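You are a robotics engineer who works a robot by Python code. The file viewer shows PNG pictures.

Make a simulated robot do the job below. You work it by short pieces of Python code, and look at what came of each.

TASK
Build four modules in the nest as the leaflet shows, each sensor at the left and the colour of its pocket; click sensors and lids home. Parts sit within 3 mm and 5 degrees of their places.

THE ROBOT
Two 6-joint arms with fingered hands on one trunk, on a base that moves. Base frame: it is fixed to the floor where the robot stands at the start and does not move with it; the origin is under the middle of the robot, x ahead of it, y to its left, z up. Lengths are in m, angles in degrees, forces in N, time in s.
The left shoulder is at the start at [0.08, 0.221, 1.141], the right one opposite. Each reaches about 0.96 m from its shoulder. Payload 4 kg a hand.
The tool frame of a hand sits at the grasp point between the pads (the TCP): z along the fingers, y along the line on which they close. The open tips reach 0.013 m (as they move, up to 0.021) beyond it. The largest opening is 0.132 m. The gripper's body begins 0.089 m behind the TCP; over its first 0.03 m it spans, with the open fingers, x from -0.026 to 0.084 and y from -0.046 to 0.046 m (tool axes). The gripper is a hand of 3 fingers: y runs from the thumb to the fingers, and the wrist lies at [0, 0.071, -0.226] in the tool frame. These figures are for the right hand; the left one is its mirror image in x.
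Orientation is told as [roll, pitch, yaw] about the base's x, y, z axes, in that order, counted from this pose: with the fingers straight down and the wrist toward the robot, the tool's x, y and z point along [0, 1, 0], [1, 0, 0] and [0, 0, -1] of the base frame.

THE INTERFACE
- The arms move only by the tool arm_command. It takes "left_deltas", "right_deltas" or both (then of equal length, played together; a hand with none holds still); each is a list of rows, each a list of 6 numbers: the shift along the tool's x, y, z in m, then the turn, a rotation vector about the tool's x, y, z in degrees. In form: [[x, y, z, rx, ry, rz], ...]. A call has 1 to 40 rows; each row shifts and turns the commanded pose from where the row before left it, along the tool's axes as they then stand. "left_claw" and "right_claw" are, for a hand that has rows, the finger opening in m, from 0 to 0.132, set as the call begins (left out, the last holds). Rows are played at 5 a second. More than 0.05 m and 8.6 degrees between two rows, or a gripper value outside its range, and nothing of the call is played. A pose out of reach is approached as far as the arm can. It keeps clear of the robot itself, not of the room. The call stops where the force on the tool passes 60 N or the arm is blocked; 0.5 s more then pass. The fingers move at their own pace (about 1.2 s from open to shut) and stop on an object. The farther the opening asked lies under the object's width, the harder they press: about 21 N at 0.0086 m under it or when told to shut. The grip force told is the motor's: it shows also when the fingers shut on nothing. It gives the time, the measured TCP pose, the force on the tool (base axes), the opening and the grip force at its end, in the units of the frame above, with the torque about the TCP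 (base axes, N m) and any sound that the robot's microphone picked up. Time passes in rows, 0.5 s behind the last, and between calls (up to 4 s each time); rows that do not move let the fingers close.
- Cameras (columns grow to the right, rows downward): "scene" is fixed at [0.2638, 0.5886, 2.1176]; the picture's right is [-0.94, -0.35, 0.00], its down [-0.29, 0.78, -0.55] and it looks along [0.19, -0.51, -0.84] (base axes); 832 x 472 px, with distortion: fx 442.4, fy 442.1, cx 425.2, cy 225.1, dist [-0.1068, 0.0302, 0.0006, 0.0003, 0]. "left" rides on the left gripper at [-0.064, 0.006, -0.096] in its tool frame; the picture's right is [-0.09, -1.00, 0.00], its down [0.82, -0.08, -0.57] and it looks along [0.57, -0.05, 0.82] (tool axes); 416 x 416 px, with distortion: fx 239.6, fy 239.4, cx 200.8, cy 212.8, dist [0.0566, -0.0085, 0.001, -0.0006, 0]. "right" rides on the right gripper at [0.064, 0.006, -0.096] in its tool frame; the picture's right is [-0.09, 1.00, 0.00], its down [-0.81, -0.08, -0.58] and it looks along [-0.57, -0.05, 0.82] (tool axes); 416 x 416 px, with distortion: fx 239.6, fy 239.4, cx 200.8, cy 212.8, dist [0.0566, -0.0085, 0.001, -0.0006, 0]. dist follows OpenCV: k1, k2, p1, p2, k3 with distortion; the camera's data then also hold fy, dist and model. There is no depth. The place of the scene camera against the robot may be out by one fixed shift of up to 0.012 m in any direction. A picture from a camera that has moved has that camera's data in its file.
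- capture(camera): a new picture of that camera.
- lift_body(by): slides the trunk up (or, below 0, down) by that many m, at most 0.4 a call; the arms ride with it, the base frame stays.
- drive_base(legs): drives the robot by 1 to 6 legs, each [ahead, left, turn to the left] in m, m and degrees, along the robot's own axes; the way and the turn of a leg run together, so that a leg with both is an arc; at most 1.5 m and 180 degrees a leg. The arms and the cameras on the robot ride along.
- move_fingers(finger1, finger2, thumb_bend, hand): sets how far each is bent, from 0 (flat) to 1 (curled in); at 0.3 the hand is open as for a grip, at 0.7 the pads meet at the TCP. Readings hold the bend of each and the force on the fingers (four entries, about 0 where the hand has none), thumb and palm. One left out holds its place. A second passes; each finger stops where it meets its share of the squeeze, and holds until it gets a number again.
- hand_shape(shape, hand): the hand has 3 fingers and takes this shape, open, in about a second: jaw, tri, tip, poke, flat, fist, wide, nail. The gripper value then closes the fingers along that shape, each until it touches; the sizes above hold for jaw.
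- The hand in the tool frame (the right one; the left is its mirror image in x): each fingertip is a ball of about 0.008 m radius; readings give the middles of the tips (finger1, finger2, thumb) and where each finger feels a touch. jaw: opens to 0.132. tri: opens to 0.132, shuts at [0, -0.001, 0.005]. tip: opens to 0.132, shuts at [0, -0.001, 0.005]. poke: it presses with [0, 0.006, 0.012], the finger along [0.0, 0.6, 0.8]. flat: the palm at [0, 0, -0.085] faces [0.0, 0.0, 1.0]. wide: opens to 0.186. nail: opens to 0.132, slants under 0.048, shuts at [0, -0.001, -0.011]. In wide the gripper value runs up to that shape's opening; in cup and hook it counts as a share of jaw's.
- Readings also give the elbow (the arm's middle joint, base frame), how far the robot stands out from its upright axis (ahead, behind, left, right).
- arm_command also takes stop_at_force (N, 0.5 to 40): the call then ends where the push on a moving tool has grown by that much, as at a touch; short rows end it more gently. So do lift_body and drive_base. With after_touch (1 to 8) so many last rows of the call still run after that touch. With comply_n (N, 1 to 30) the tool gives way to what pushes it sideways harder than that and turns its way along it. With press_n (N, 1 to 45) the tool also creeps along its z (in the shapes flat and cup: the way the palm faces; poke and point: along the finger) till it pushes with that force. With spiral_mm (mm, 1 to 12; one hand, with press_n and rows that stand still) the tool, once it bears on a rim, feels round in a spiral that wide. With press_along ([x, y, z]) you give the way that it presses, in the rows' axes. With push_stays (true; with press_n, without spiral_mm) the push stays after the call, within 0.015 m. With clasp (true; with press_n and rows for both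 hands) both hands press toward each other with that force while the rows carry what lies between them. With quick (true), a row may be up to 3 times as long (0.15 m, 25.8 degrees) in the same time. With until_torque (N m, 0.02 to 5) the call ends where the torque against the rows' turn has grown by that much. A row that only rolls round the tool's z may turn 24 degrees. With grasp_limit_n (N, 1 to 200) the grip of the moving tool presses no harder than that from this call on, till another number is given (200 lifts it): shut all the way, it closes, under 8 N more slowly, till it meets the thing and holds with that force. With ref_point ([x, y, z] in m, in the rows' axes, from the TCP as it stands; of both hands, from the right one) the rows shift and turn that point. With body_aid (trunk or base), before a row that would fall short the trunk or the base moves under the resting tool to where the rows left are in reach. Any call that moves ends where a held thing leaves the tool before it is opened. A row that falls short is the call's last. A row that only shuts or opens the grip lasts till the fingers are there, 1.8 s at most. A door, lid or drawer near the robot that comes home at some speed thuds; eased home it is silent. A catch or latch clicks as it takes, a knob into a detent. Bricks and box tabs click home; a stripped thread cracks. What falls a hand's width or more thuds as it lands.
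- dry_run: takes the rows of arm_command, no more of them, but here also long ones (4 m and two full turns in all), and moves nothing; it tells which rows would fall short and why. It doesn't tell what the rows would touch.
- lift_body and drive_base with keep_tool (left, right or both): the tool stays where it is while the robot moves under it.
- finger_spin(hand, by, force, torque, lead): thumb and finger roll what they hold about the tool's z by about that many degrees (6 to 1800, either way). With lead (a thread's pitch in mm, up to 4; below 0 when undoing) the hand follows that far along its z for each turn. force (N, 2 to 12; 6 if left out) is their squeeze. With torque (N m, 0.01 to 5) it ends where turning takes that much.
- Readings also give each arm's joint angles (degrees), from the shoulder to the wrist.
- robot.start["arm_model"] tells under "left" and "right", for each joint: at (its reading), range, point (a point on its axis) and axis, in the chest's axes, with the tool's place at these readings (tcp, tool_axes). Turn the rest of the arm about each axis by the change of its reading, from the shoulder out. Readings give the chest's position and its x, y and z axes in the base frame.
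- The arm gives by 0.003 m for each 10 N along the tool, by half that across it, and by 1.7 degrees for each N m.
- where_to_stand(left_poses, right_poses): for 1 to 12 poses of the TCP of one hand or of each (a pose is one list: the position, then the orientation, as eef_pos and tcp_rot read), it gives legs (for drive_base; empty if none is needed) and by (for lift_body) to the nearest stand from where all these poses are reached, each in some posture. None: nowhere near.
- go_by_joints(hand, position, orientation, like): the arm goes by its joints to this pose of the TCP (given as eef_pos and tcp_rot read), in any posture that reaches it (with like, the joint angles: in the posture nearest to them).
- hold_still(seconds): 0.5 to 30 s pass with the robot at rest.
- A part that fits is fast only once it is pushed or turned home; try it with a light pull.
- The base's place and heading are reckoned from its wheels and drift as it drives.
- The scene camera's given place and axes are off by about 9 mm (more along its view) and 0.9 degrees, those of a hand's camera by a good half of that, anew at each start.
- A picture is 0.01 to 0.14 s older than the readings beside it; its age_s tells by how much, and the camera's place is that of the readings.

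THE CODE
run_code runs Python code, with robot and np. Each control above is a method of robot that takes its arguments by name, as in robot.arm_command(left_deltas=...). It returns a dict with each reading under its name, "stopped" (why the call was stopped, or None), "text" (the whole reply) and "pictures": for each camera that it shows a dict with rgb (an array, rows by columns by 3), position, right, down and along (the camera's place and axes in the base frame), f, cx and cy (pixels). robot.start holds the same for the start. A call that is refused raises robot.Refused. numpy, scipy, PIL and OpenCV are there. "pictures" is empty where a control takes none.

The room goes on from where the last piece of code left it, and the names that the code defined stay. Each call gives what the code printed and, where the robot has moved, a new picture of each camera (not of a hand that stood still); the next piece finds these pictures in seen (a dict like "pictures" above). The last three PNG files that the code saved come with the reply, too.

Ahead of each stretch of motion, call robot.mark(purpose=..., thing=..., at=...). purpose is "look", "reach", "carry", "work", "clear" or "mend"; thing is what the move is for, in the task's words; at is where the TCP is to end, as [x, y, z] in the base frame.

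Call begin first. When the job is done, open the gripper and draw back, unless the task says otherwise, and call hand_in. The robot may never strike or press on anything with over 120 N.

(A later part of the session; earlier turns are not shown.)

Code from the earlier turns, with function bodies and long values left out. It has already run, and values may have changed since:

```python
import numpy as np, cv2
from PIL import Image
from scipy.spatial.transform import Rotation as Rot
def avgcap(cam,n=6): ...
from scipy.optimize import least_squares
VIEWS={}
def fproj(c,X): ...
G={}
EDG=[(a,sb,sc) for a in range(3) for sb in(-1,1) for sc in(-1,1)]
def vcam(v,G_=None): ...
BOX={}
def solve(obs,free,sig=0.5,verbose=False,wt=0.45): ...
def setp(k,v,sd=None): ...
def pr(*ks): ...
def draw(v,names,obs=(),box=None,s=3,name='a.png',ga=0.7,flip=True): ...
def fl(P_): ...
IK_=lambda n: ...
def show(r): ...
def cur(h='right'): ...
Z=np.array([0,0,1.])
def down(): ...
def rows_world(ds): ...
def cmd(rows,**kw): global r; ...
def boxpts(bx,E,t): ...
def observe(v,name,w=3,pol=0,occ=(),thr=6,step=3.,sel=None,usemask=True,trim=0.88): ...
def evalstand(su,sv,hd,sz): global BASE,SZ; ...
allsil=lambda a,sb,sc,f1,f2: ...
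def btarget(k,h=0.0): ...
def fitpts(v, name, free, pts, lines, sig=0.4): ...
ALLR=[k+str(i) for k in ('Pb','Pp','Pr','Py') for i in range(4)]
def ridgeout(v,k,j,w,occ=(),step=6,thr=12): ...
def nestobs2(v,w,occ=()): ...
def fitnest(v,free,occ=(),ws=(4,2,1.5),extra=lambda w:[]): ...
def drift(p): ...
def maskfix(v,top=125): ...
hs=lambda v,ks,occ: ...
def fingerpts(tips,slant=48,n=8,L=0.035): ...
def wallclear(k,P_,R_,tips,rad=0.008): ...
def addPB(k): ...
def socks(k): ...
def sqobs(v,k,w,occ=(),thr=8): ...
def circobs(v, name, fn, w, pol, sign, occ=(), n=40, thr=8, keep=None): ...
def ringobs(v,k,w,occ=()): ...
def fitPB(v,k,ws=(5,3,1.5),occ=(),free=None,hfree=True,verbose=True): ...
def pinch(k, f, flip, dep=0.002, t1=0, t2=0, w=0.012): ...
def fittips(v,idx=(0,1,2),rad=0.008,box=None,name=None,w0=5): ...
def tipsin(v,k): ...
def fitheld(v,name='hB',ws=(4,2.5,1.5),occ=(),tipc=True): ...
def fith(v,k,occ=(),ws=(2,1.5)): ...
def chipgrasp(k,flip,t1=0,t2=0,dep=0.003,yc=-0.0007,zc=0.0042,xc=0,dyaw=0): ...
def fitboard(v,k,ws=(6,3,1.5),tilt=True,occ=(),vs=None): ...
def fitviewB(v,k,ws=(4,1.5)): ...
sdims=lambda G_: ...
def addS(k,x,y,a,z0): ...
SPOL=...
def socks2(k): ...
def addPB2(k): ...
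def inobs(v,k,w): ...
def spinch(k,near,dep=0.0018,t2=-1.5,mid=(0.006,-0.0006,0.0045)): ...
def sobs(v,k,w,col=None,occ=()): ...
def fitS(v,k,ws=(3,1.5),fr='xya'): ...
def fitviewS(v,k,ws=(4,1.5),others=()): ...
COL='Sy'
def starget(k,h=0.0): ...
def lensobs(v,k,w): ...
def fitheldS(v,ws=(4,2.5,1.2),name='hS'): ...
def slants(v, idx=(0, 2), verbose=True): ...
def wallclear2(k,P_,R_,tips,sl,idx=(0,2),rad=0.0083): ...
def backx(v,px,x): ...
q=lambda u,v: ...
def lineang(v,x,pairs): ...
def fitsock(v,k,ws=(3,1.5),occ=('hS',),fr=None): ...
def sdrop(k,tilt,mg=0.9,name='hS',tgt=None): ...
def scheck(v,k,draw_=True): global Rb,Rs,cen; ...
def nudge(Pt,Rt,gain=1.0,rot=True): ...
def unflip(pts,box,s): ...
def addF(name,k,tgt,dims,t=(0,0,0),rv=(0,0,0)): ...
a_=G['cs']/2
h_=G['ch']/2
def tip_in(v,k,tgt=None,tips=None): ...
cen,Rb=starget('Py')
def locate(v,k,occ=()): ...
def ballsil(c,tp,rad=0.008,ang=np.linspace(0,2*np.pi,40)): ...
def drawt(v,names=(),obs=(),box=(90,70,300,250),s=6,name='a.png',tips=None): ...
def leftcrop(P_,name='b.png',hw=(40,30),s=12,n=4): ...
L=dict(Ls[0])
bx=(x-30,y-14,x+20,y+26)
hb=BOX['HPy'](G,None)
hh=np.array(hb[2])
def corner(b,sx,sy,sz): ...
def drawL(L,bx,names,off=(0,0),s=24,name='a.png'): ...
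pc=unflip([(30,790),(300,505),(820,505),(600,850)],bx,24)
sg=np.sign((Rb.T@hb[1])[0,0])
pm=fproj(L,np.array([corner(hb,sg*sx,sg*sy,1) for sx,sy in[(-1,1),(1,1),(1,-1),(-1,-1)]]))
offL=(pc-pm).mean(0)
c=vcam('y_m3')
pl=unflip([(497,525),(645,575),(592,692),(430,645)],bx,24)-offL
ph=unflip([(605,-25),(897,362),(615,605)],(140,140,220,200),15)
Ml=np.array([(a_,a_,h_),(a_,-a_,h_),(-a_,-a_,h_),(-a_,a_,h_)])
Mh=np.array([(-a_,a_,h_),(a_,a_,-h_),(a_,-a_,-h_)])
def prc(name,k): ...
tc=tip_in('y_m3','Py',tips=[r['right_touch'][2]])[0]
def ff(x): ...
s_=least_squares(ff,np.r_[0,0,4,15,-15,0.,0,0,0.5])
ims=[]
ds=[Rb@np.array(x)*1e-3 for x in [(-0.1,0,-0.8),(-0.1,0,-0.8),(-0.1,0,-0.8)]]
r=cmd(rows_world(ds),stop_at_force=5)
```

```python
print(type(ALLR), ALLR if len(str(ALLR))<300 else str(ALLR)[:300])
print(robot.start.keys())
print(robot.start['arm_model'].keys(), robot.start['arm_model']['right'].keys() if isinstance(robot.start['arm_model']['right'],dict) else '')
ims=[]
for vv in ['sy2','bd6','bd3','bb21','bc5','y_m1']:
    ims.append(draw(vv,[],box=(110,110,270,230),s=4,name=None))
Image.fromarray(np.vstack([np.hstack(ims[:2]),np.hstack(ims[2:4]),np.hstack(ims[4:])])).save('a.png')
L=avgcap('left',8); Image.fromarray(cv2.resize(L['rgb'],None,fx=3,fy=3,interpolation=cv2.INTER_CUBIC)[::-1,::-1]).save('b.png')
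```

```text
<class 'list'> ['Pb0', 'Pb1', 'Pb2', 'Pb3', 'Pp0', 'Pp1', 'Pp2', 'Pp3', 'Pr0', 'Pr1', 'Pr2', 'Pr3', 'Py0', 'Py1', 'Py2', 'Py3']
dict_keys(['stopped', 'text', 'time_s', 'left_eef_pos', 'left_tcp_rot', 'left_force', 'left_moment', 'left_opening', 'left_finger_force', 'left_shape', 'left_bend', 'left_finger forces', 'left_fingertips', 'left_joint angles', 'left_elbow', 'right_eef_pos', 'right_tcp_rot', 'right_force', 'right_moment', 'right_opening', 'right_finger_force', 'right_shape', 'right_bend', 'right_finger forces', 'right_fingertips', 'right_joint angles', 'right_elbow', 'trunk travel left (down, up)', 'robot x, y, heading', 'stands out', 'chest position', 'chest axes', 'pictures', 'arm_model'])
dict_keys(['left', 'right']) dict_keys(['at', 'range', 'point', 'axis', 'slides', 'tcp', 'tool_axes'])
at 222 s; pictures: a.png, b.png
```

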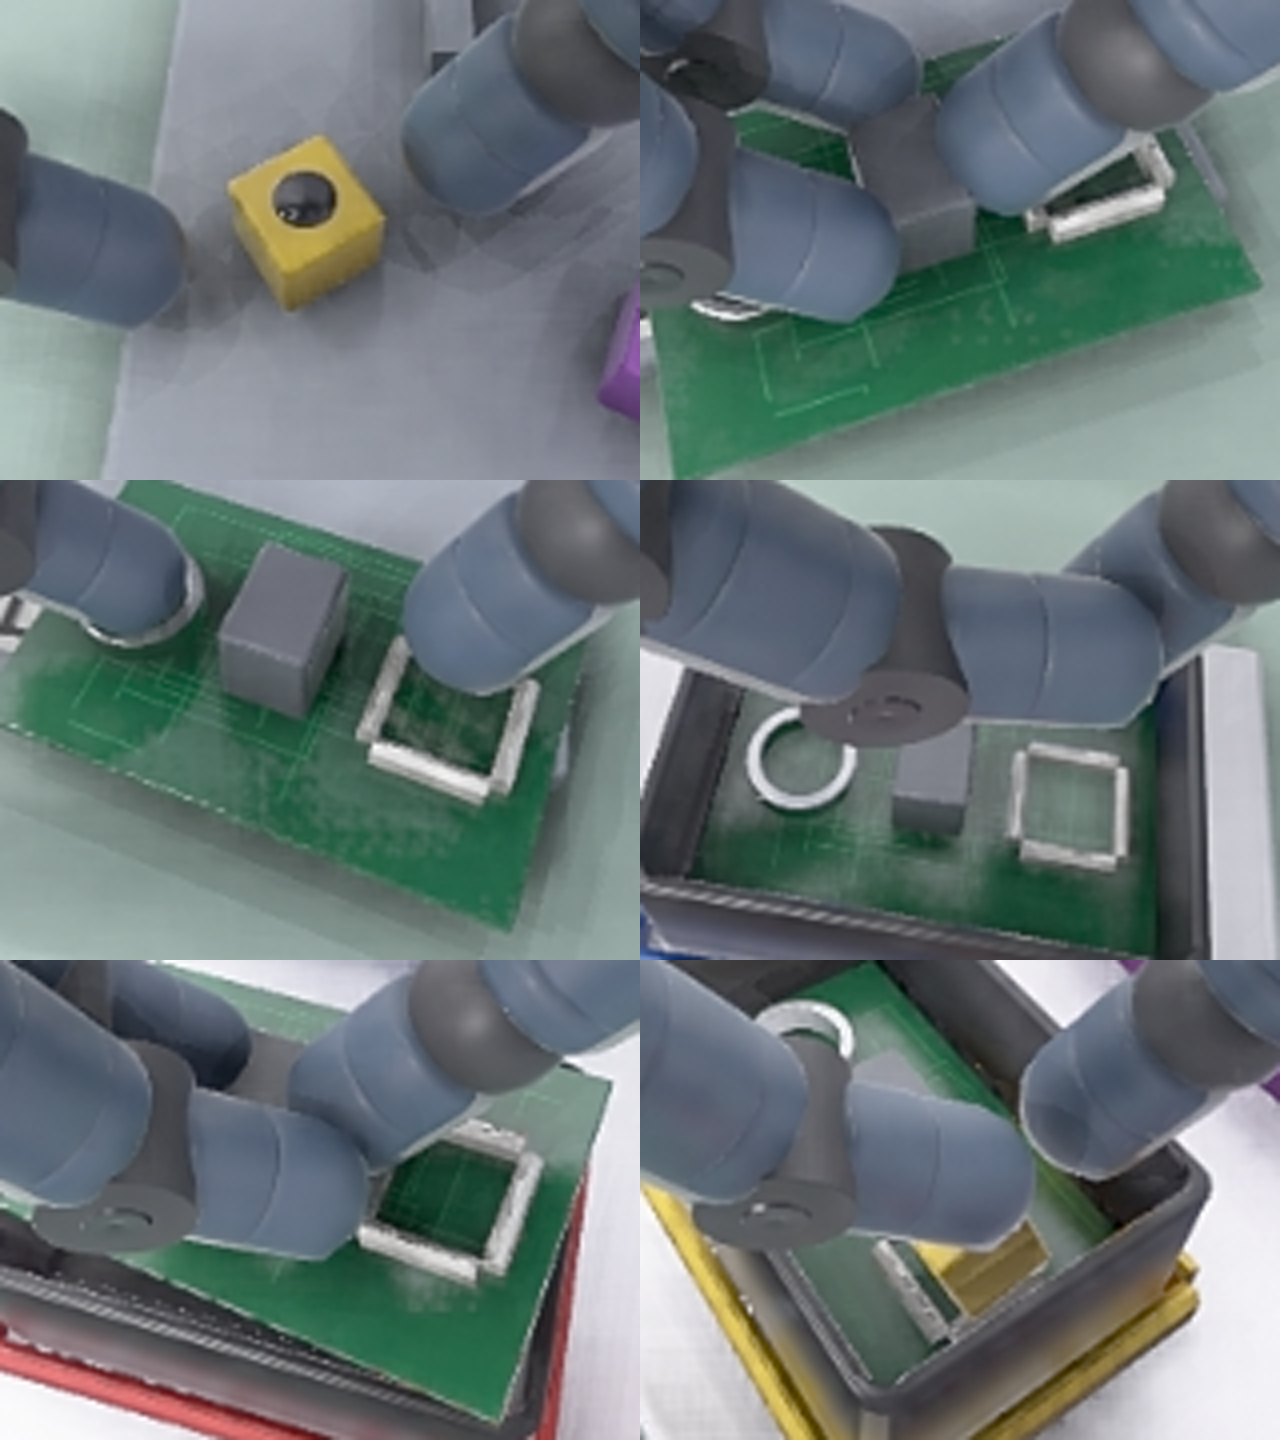

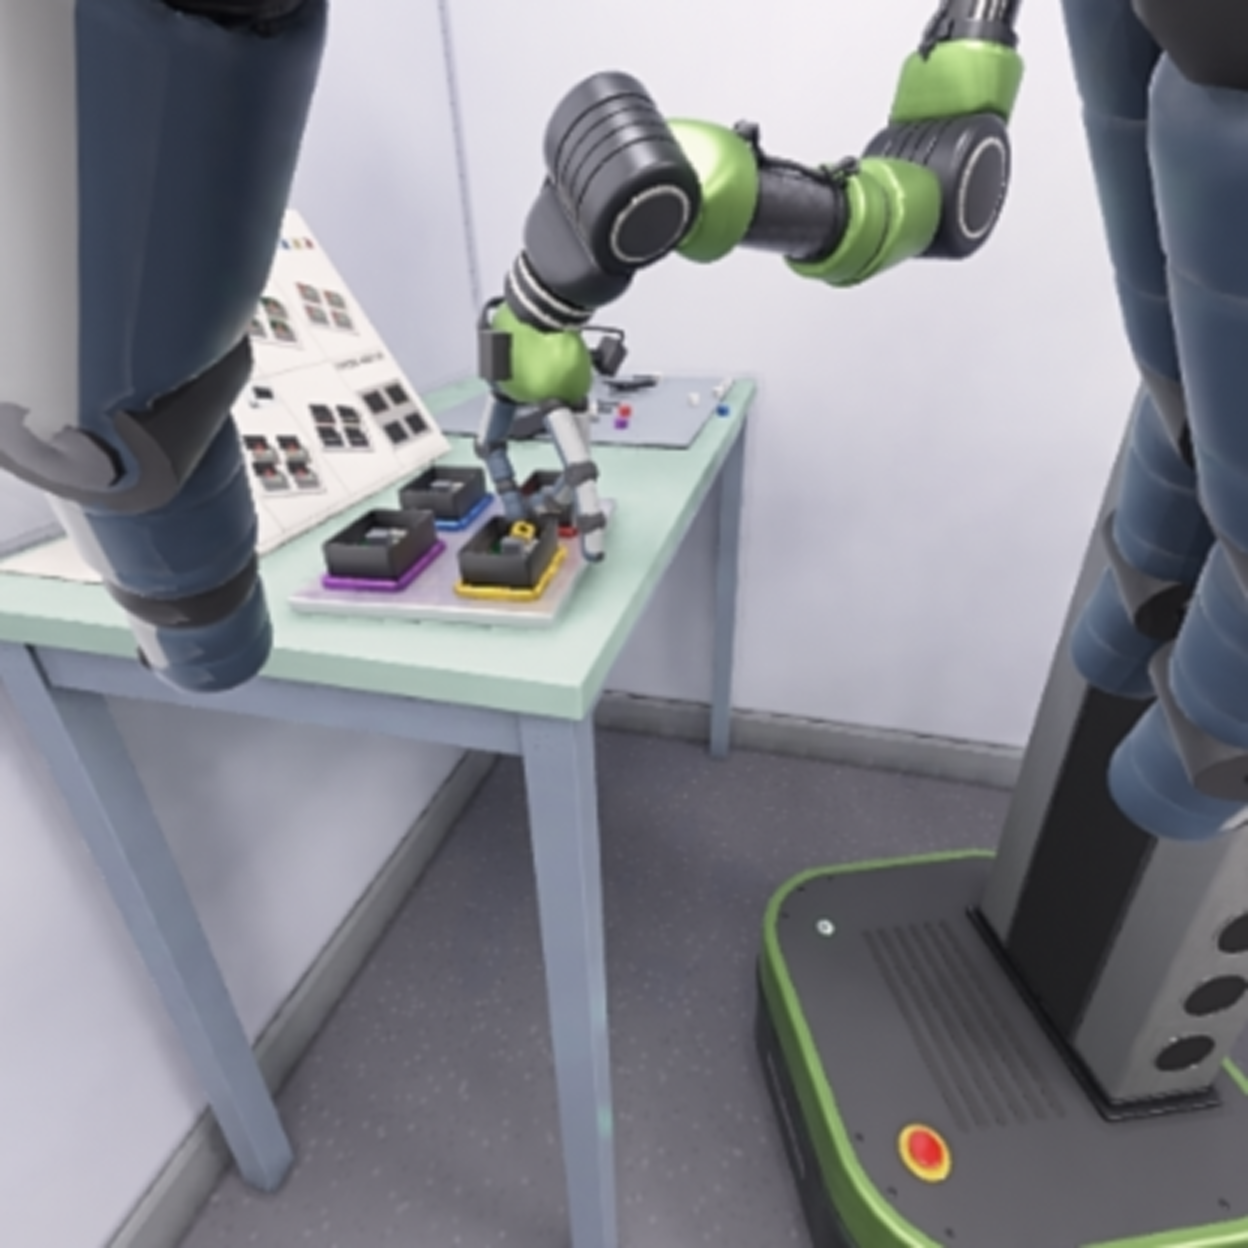

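```python
ims=[]
def findsock(vv):
    im=VIEWS[vv]['rgb'].astype(float); m=(im.min(2)>150)&(im.max(2)-im.min(2)<25); return m
for vv,(x,y) in [('bd3',(157,170)),('bc5',(157,165)),('bd2',(157,170)),('bc6',(157,165)),('bb21',(163,148)),('bd1',(160,160))]:
    ims.append(draw(vv,[],box=(x-30,y-25,x+30,y+25),s=11,name=None,ga=1.4))
Image.fromarray(np.vstack([np.hstack(ims[:2]),np.hstack(ims[2:4]),np.hstack(ims[4:])])).save('a.png')
```

```text
at 222 s; pictures: a.png
```

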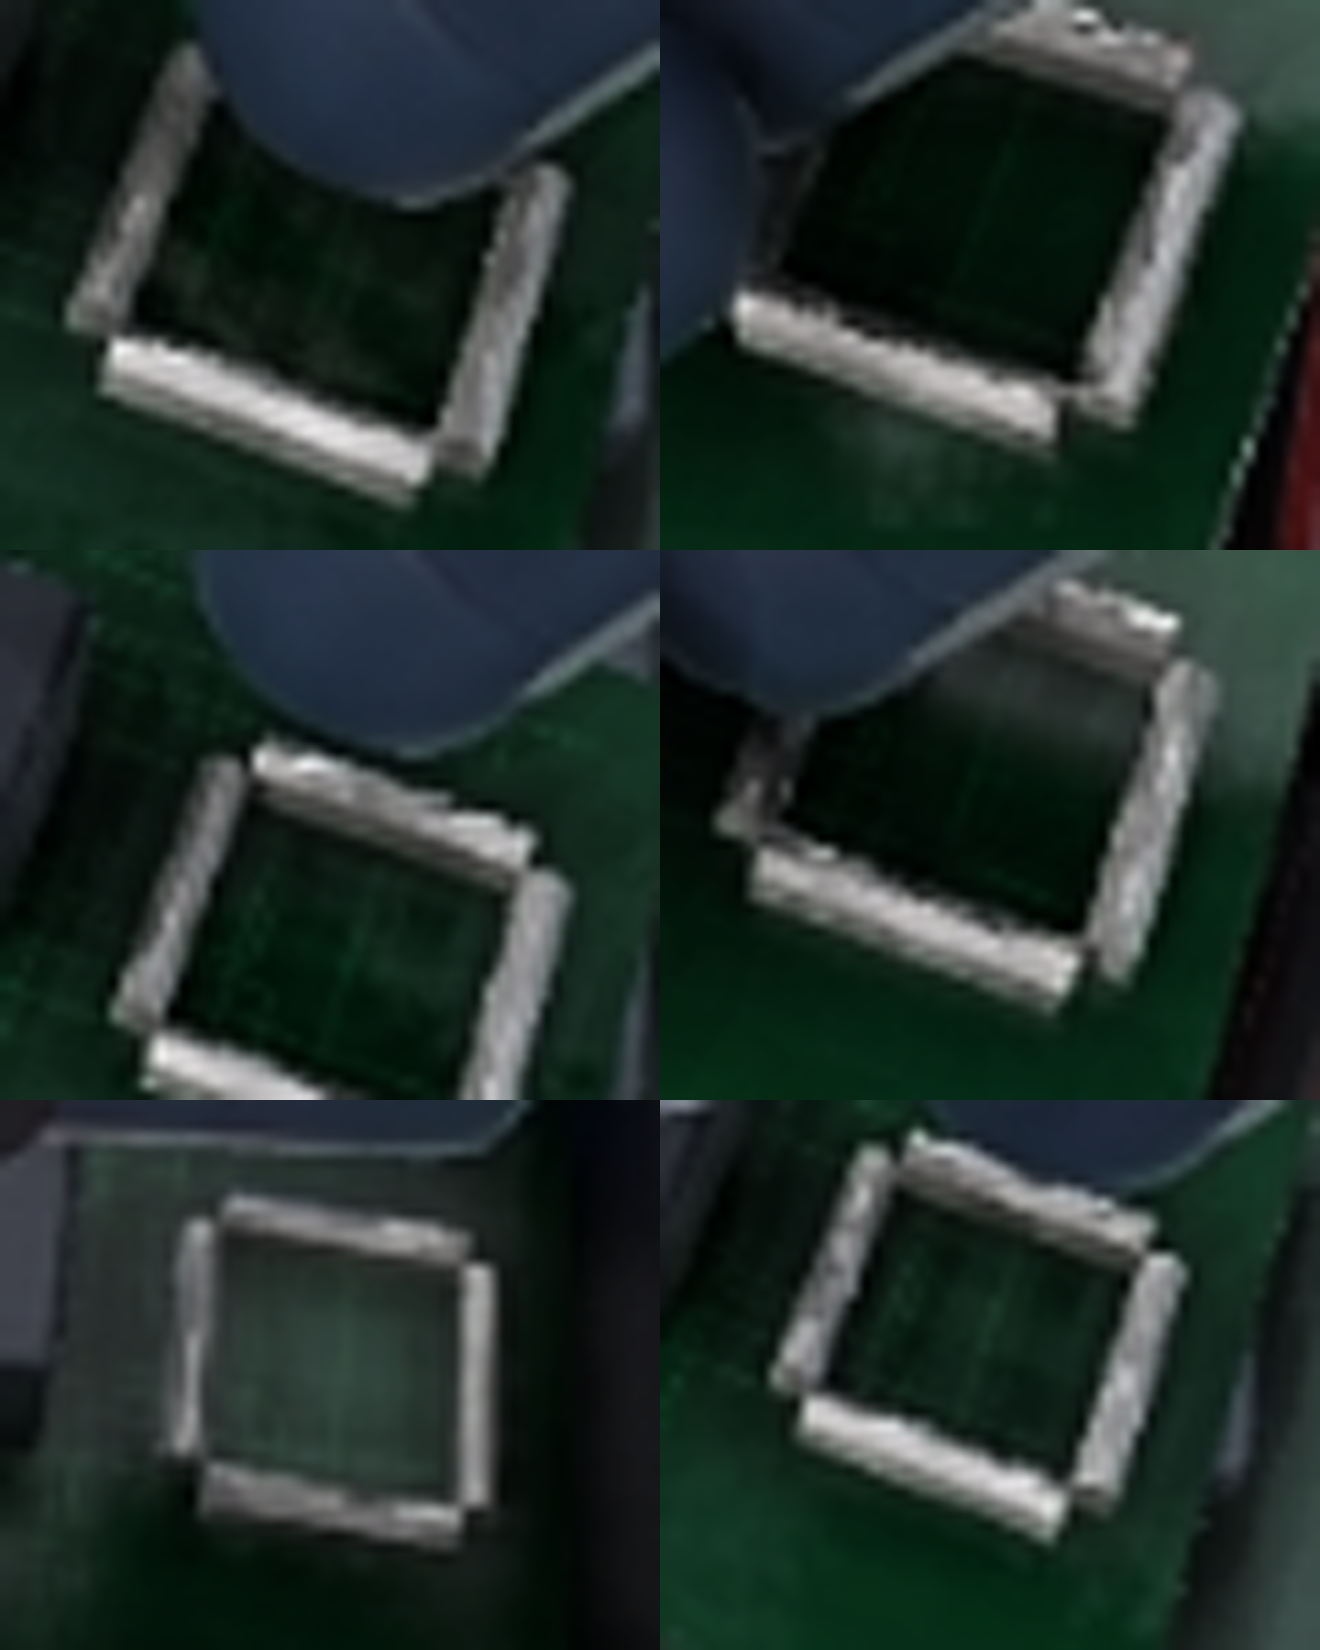

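```python
ds=[Rb@np.array(x)*1e-3 for x in [(0,0,3.0),(0,0,3.0),(-1.5,4,0.5),(-1.5,4,0)]]
robot.mark(purpose='mend',thing='yellow sensor leaning in its socket',at=fl(cur()[0]+sum(ds)))
r=cmd(rows_world(ds))
r=robot.move_fingers(finger1=0.69,hand='right'); r=robot.hold_still(seconds=0.5); show(r); print(r['right_bend'],r['right_fingertips'])
O2=locate('y_m5','Py',['fS'])
draw('y_m5',['fS'],box=(130,120,240,215),s=11,name='a.png');
leftcrop(starget('Py')[0],hw=(25,20),s=20,n=8)
```

```text
t 223.0 stopped None | P [0.6525, 0.0547, 0.9202] rpy [-4.6, 2.9, 140.1] F [0.4, 0.1, -0.3] M [0.03, 0.01, 0.0] open 0.0061 grip 0.0 ff [0.0, 0.1, 0.1, 0.1, 0.0, 0.1]
t 224.5 stopped None | P [0.6528, 0.0544, 0.9206] rpy [-4.6, 2.9, 140.1] F [-0.4, 0.4, 0.3] M [-0.02, 0.0, 0.02] open 0.0129 grip 0.0 ff [0.0, 0.0, 0.0, 0.0, 0.1, 0.0]
[0.72, 0.3, 0.64] [[0.0123, 0.0045, 0.001], [-0.0119, 0.0741, 0.005], [-0.0003, -0.0199, 0.0035]]
view [ 0.2 -0.1 -0.9] tips [[3.1, -13.5, 28.7], [-52.9, -61.3, 23.0], [4.3, 14.0, 28.5]]
at 225 s; pictures: scene, right, a.png, b.png
```

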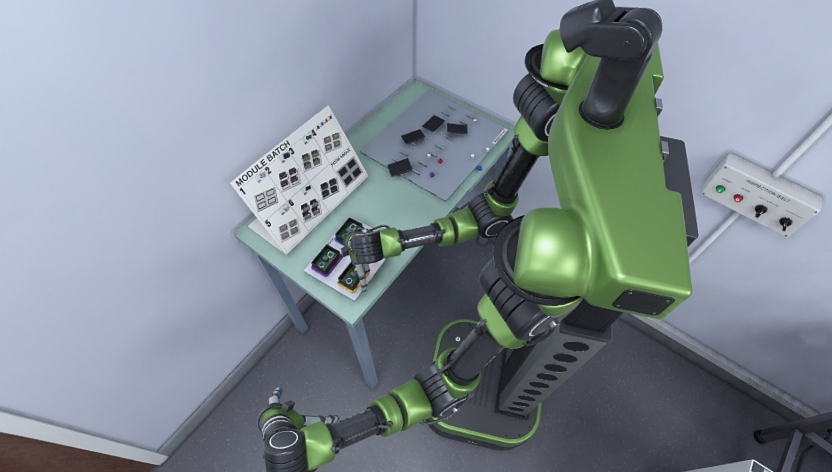

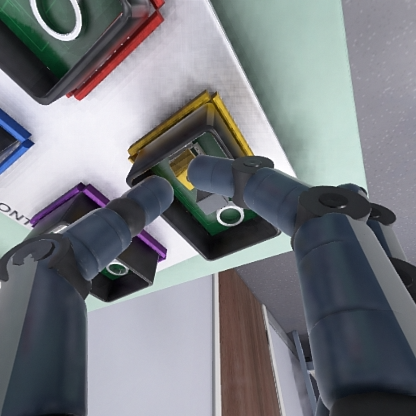

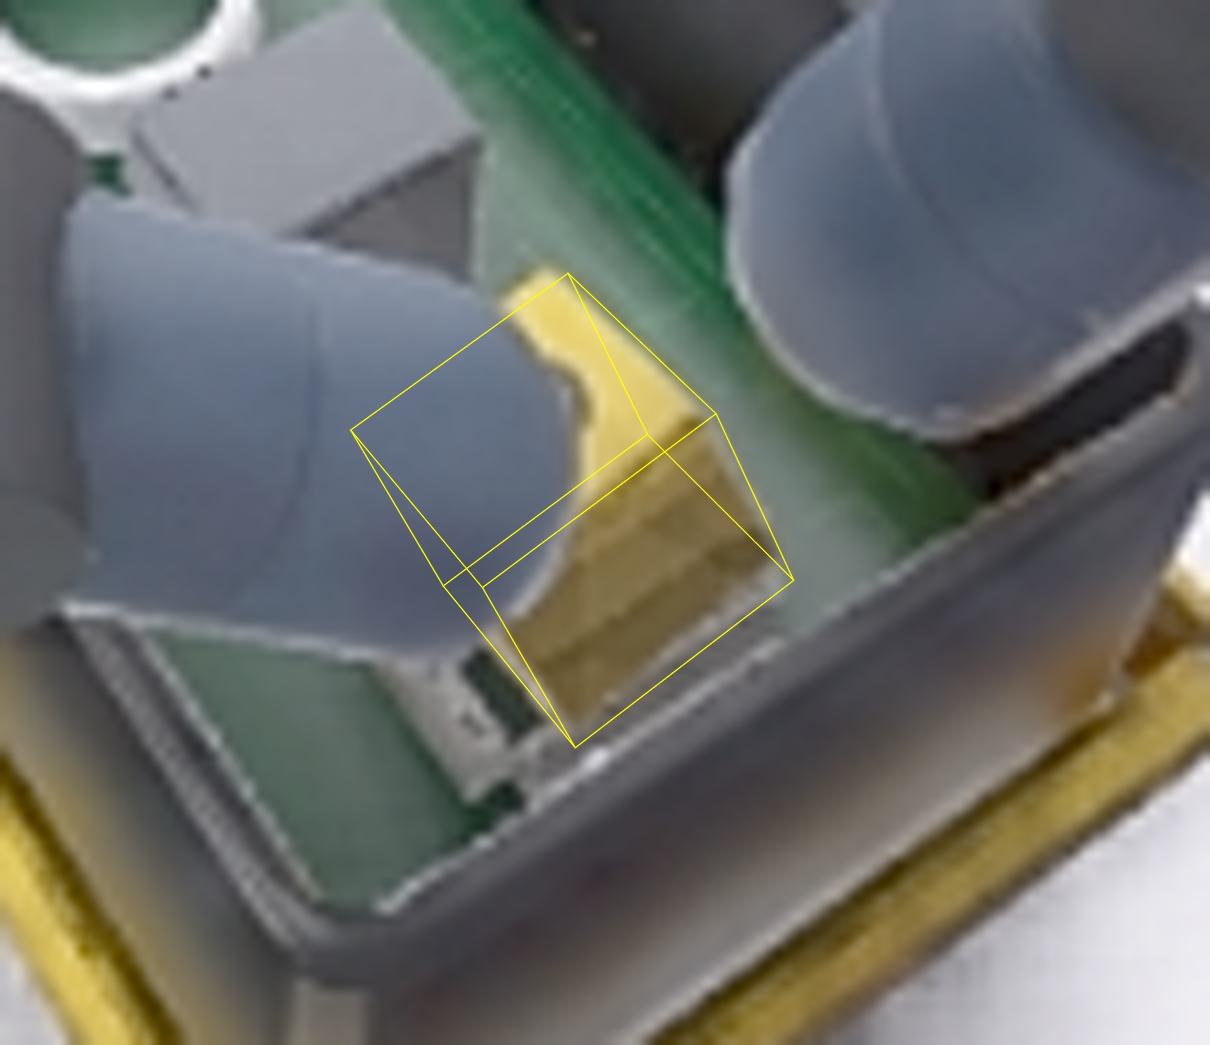

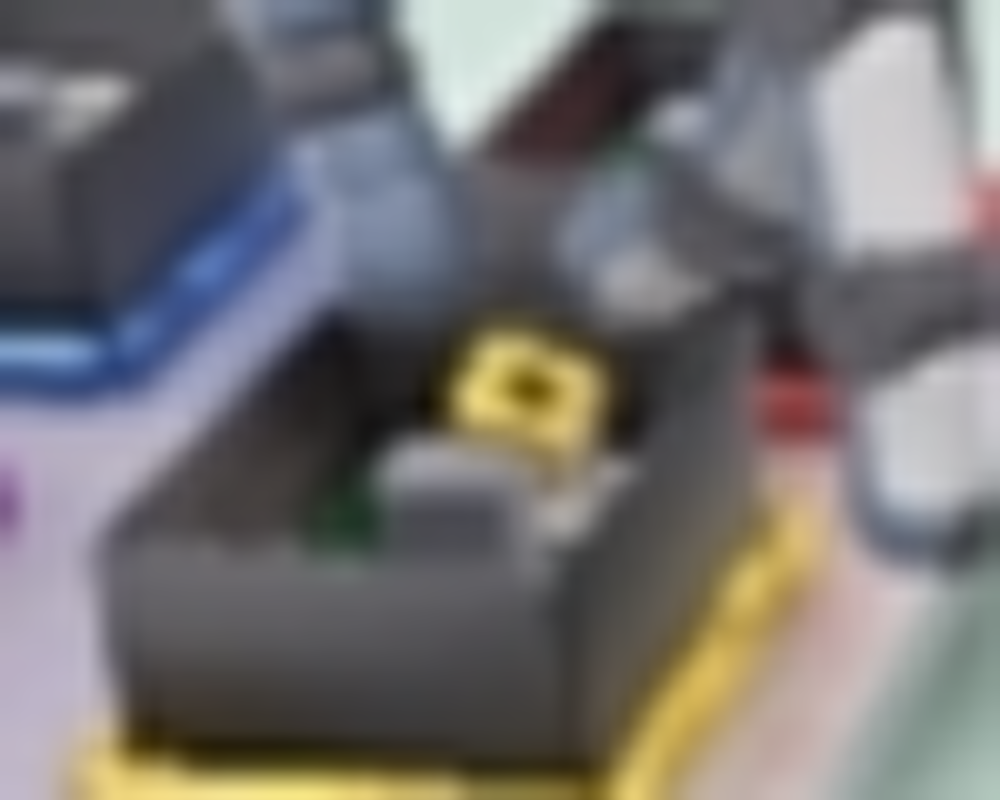

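```python
v='y_m5'; c=vcam(v); bxx=(130,120,240,215)
ph=unflip([(548,262),(708,412),(778,562),(578,738)],bxx,11); Mh=np.array([(-a_,a_,h_),(a_,a_,h_),(a_,a_,-h_),(a_,-a_,-h_)])
def ff(x):
    R_=Rb@Rot.from_rotvec(np.radians(x[3:6])).as_matrix(); C=cen+Rb@x[:3]*1e-3
    return np.r_[(fproj(c,C+Mh@R_.T*0.98)-ph).ravel()/0.4,(x[:6]-[0,0,3.5,15,-20,-3])/[3,3,2,8,8,5]]
s_=least_squares(ff,np.r_[0,0,4,15,-15,0.]); print(np.round(s_.x,1),np.round(s_.fun,1))
addF('fS','Py',starget,sdims,s_.x[:3],s_.x[3:6]); setp('fS_t2',s_.x[2],1.0)
for w in (1.5,1.2):
    O=[observe(v,'fS',w,SPOL[COL],sel=allsil,trim=.8,thr=4,step=1.5),observe(v,'fS',w,0,sel=lambda a,sb,sc,f1,f2:f1 and f2,trim=.7,thr=2,step=1.5)]; solve(O,IK_('fS'),verbose=True)
pr(*IK_('fS')); prc('fS','Py')
draw(v,['fS'],O,box=bxx,s=11,name='a.png'); draw(v,[],box=(155,140,200,195),s=20,name='b.png',ga=1.0);
```

```text
[ -0.2  -0.6   4.7  15.8 -16.9   0.1] [ 0.  -0.9 -0.1  0.1 -0.7  0.4  0.8  0.4 -0.1 -0.2  0.6  0.1  0.4  0.6]
y_m5 fS:43/0.09 fS:15/0.78
y_m5 fS:44/0.09 fS:15/0.18
fS_t0=-0.3430(0.3586)  fS_t1=-0.7350(0.4274)  fS_t2=4.8754(0.9089)  fS_r0=16.8360(1.8274)  fS_r1=-20.3474(1.5383)  fS_r2=-1.1182(1.8509)
-1 -1 bottom [-4.2 -4.9  1.4] top [-8.6 -8.4 12.8]
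-1 1 bottom [-4.6  7.9  5.2] top [-9.   4.3 16.6]
1 -1 bottom [ 8.3 -5.8  5.9] top [ 3.9 -9.4 17.3]
1 1 bottom [7.9 7.  9.7] top [ 3.5  3.4 21.1]
at 225 s; pictures: a.png, b.png
```

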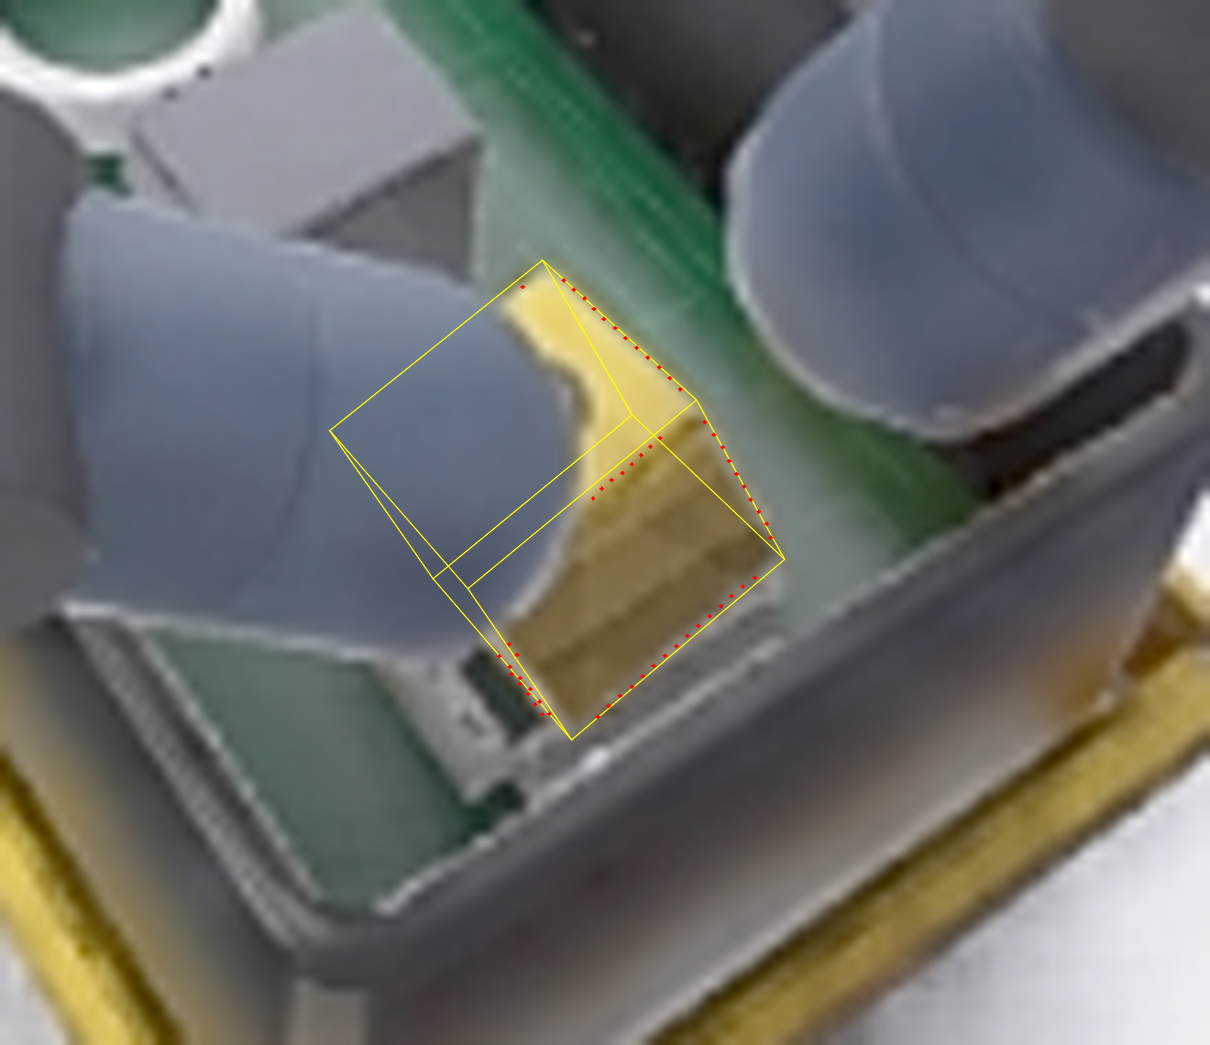

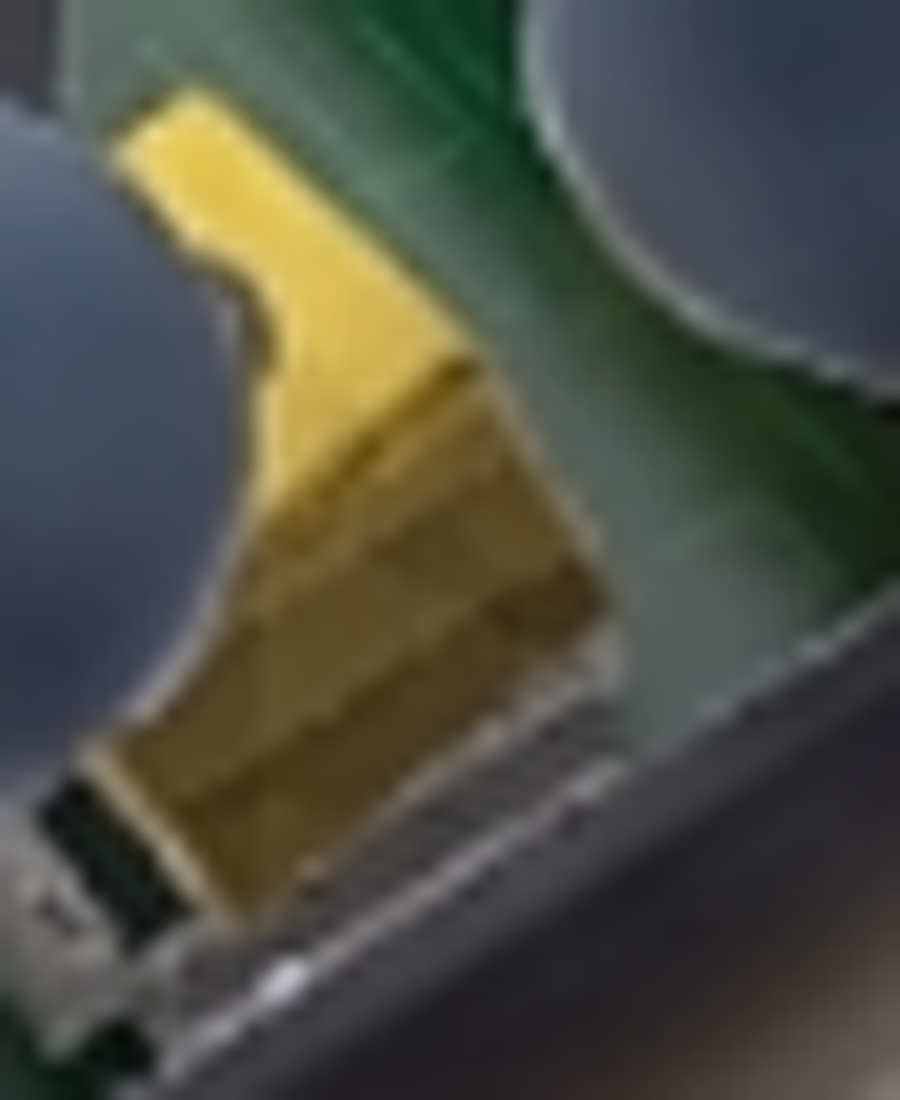

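```python
robot.mark(purpose='mend',thing='yellow sensor leaning in its socket',at=fl(cur()[0]+Z*0.007))
r=cmd(rows_world([Z*0.004,Z*0.003]))
r=robot.move_fingers(finger1=0.57,hand='right'); print(r['right_bend'])
th=np.array([0,-0.0198,0.0040]); now=tip_in('y_m5','Py',tips=[th])[0]+[0,0,7]
d=Rb@(np.array([5.0,7.0,35.0])-now)*1e-3; print(now,np.round(d*1e3,1))
r=cmd(rows_world([d/3]*3)); print(r['right_bend'],r['right_fingertips'])
O2=locate('y_m6','Py',['fS'])
drawt('y_m6',['fS'],box=(130,120,270,215),s=9);
```

```text
t 225.5 stopped None | P [0.6518, 0.0556, 0.927] rpy [-4.6, 2.9, 140.1] F [-0.7, -1.1, 0.2] M [0.03, -0.01, -0.01] open 0.015 grip 0.1 ff [0.0, 0.1, 0.0, 0.0, 0.0, 0.0]
[0.67, 0.3, 0.64]
[ 4.4 13.8 34.9] [-6.8  0.6  0.1]
t 228.1 stopped None | P [0.6453, 0.0559, 0.9286] rpy [-4.6, 2.9, 140.1] F [0.2, -0.1, 0.7] M [-0.03, 0.01, 0.03] open 0.0296 grip 0.1 ff [0.0, 0.1, 0.1, 0.0, 0.1, 0.0]
[0.61, 0.3, 0.64] [[0.0119, 0.0235, 0.0048], [-0.0119, 0.0741, 0.005], [-0.0003, -0.0199, 0.0035]]
view [ 0.5 -0.4 -1.4] tips [[-6.6, -35.6, 31.4], [-52.5, -67.5, 30.4], [4.7, 7.8, 36.0]]
at 228 s; pictures: scene, right, a.png
```

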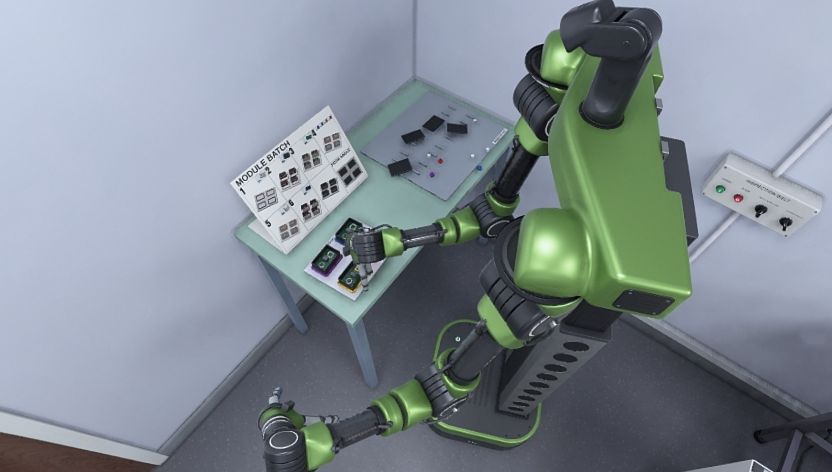

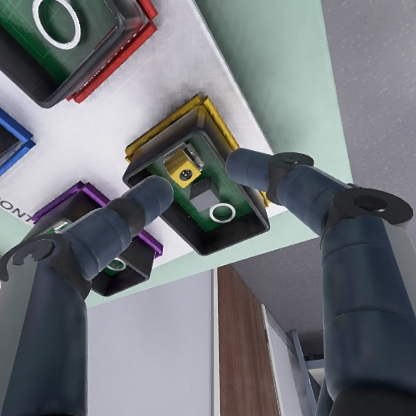

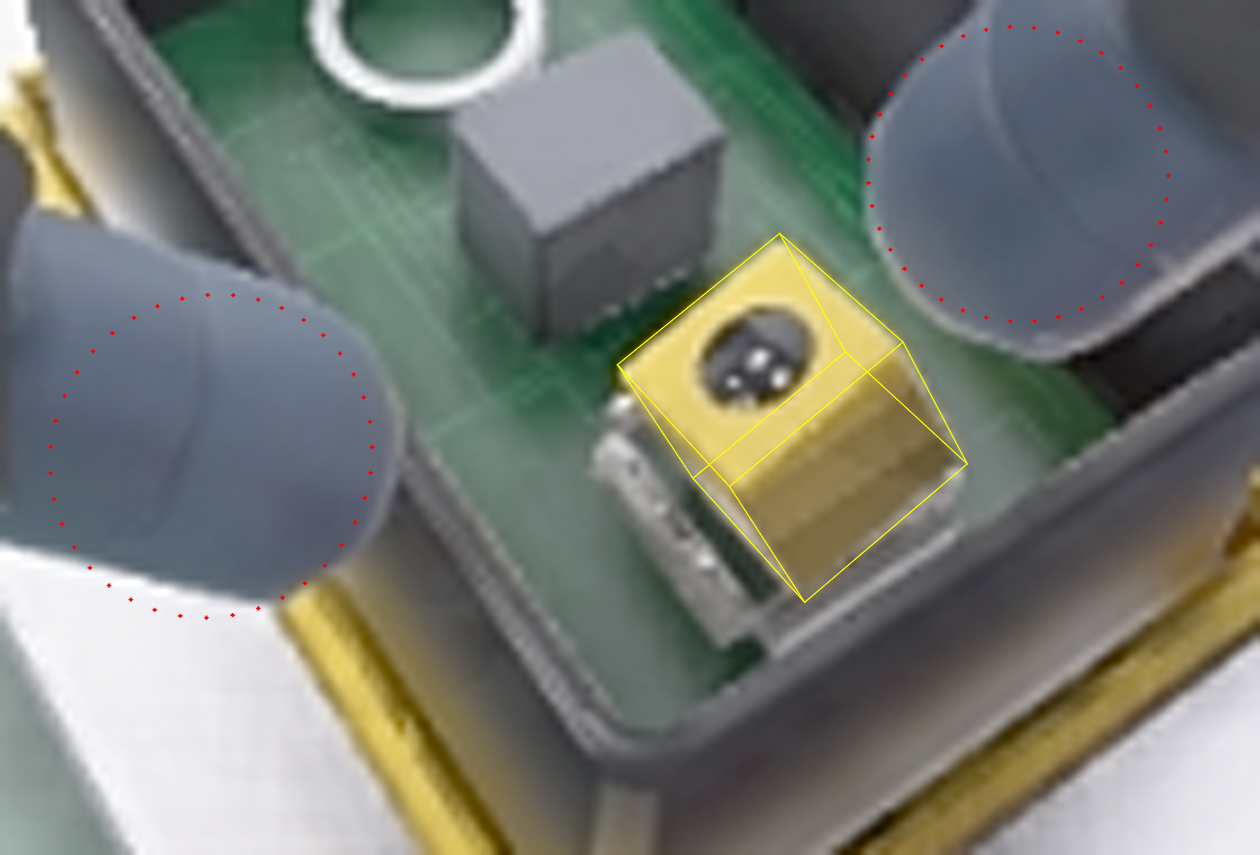

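```python
def cubeobs(v,name,w,col=None):
    return [observe(v,name,w,SPOL[col or COL],sel=allsil,trim=.8,thr=4,step=1.5),lensobs(v,name,w)]
v='y_m6'
for i in range(3): setp('fS_t%d'%i,G['fS_t%d'%i],1.5 if i==2 else 4); setp('fS_r%d'%i,G['fS_r%d'%i],10)
for w in (1.5,1.2):
    O=cubeobs(v,'fS',w)+cubeobs('y_m5','fS',w)[:1]+[observe(v,'fS',w,0,sel=lambda a,sb,sc,f1,f2:f1 and f2,trim=.7,thr=2,step=1.5)]; solve(O,IK_('fS'),verbose=True)
pr(*IK_('fS')); prc('fS','Py')
draw(v,['fS']+['BPys%d'%j for j in range(4)],O,box=(155,135,215,195),s=18,name='a.png'); draw(v,[],box=(155,135,215,195),s=18,name='b.png',ga=1.0);
```

```text
y_m5 fS:43/0.13
y_m6 fS:68/0.11 lens:24/0.18 fS:35/0.18
y_m5 fS:44/0.10
y_m6 fS:65/0.09 lens:24/0.16 fS:35/0.16
fS_t0=-0.4983(0.3186)  fS_t1=-0.5812(0.3445)  fS_t2=4.5890(0.7835)  fS_r0=17.5876(1.0344)  fS_r1=-19.1218(1.0498)  fS_r2=-1.0060(0.9622)
-1 -1 bottom [-4.5 -4.6  1.1] top [-8.7 -8.4 12.5]
-1 1 bottom [-5.   8.1  5.1] top [-9.1  4.4 16.5]
1 -1 bottom [ 8.1 -5.5  5.4] top [ 4.  -9.3 16.8]
1 1 bottom [7.7 7.2 9.4] top [ 3.5  3.5 20.8]
at 228 s; pictures: a.png, b.png
```

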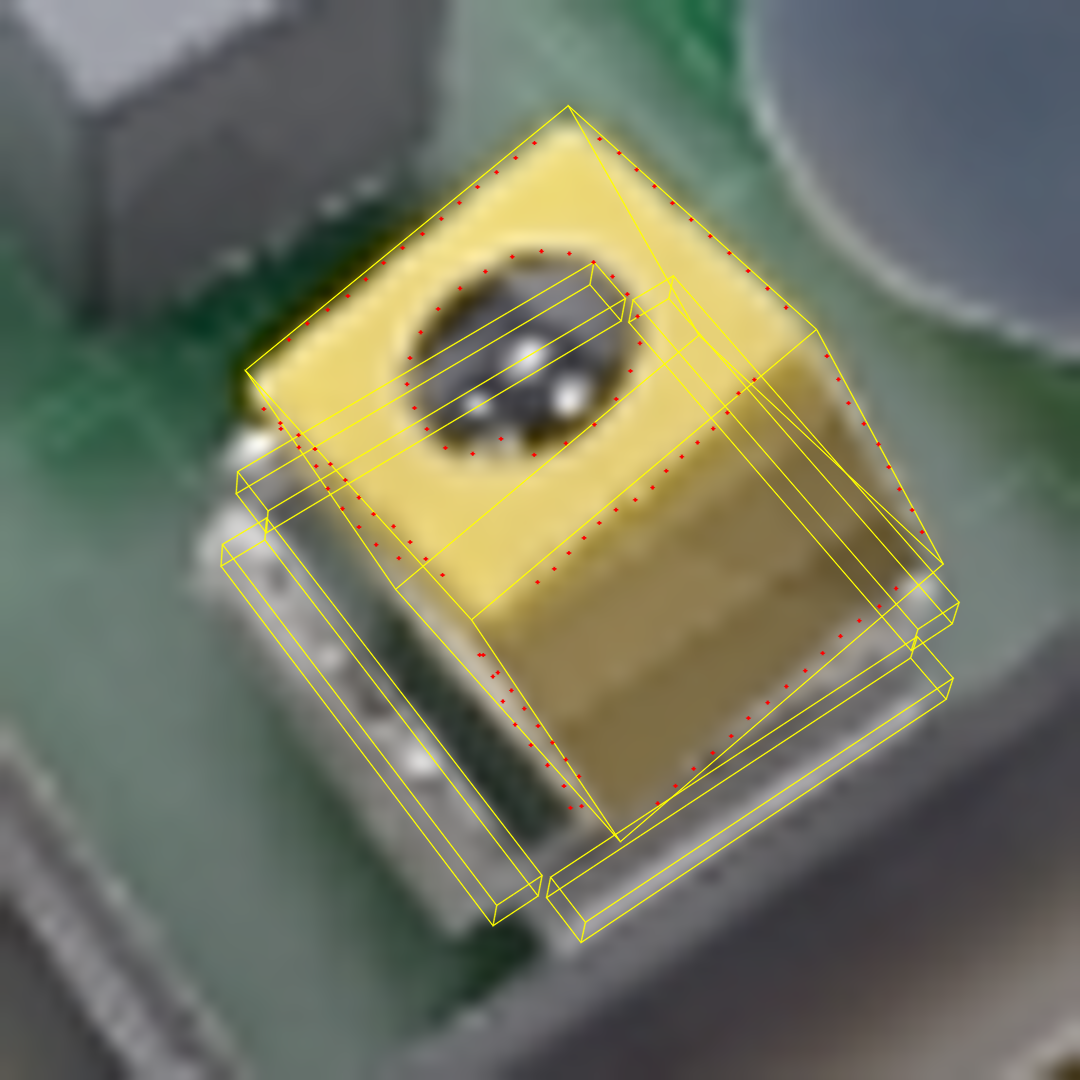

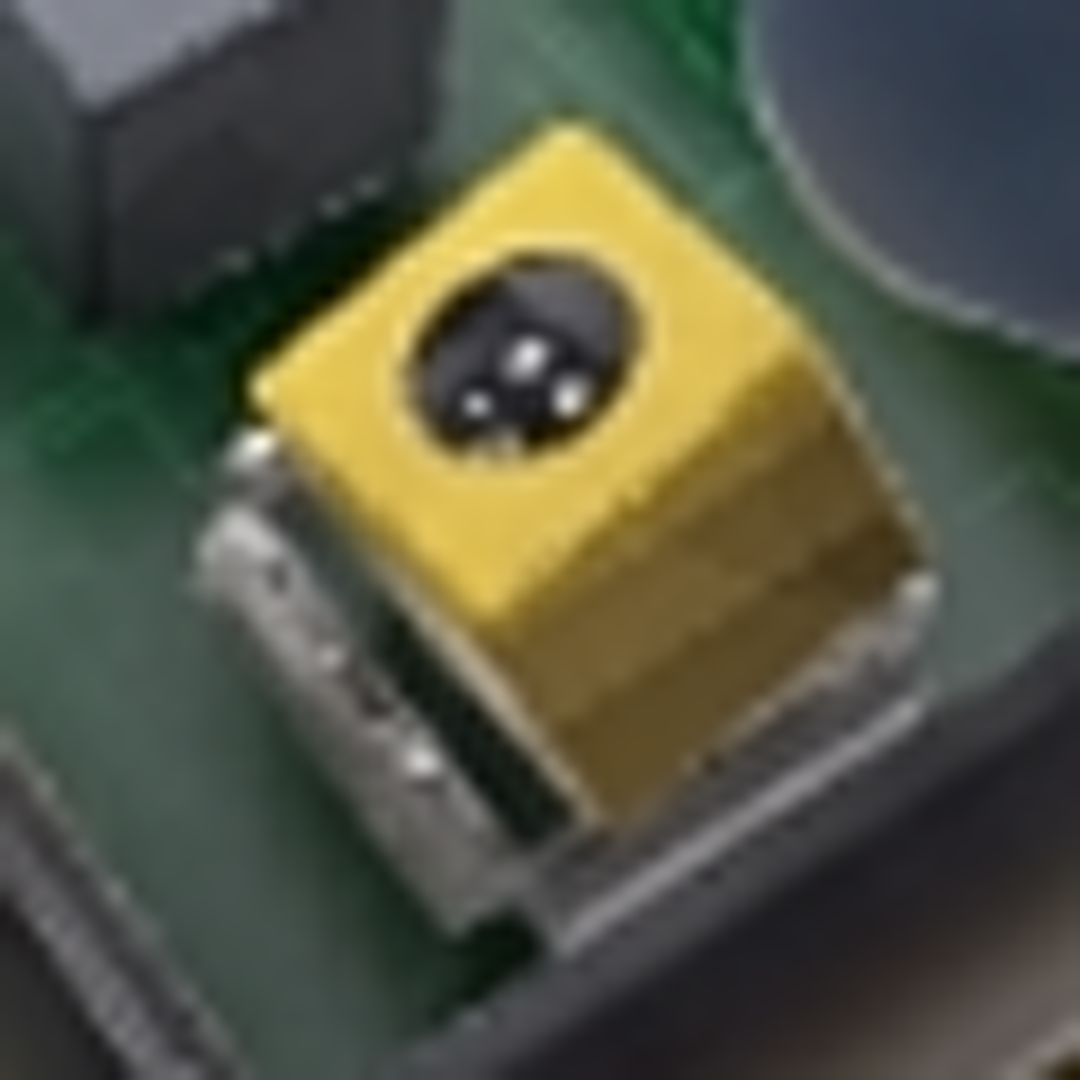

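```python
def W(*ds): return rows_world([Rb@np.array(x,float)*1e-3 for x in ds])
def look(v,k,name='fS',fit=True,box=(150,130,220,200),s=15,ws=(3,2,1.2)):
    O2=locate(v,k,[name]); O=[]
    if fit:
        for i in range(3): setp('%s_t%d'%(name,i),G['%s_t%d'%(name,i)],3); setp('%s_r%d'%(name,i),G['%s_r%d'%(name,i)],12)
        for w in ws: O=cubeobs(v,name,w); solve(O,IK_(name),verbose=w==ws[-1])
        print('pose',np.round([G[q_] for q_ in IK_(name)],1)); prc(name,k)
    print('F',np.round(Rb.T@r['right_force'],1))
    if r.get('right_touch'): print('touch',[tip_in(v,k,tips=[t]).tolist() if t else None for t in r['right_touch']])
    draw(v,[name],O,box=box,s=s,name='a.png')
robot.mark(purpose='mend',thing='yellow sensor leaning in its socket',at=fl(cur()[0]+Rb@np.array([-0.7,-3,-8.5])*1e-3))
r=cmd(W((0.6,-0.9,-3),(0,0,-2.5),(0,0,-1.5),(0,0,-1.2)),stop_at_force=2)
r=cmd(W((0,0,0),(-0.3,-0.5,0),(-0.3,-0.5,0),(-0.3,-0.5,0),(-0.3,-0.5,0),(0,0,0)),press_n=2,press_along=down()); print(r['right_bend'],r['right_fingertips'])
look('y_m7','Py')
```

```text
t 229.3 stopped None | P [0.6466, 0.0544, 0.9186] rpy [-4.6, 2.9, 140.1] F [-0.4, 1.0, -0.7] M [-0.02, 0.0, 0.0] open 0.0373 grip 0.1 ff [0.0, 0.0, 0.1, 0.0, 0.0, 0.0]
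t 231.1 stopped None | P [0.6446, 0.0557, 0.918] rpy [-4.6, 3.0, 140.0] F [0.7, -0.3, 3.1] M [-0.04, -0.01, -0.01] open 0.038 grip 1.3 ff [0.1, 0.0, 0.1, 0.0, 2.1, 0.1]
[0.56, 0.3, 0.63] [[0.0116, 0.0307, 0.0055], [-0.0119, 0.0741, 0.005], [-0.0001, -0.0213, 0.0055]]
view [-1.  -0.3 -1. ] tips [[-10.9, -44.8, 20.3], [-53.0, -70.6, 20.4], [5.0, 6.0, 24.0]]
y_m7 fS:63/0.13 lens:24/0.08
pose [ -1.5  -2.7   4.7  11.  -16.2  -0.5]
-1 -1 bottom [-6.1 -7.8  1.9] top [ -9.6 -10.2  13.9]
-1 1 bottom [-6.3  5.3  4.4] top [-9.8  2.9 16.4]
1 -1 bottom [ 6.8 -8.3  5.6] top [  3.2 -10.7  17.6]
1 1 bottom [6.5 4.8 8.1] top [ 3.   2.4 20.1]
F [0.2 0.7 3.1]
touch [None, None, [[1.4, 3.7, 18.9]]]
at 231 s; pictures: scene, right, a.png
```

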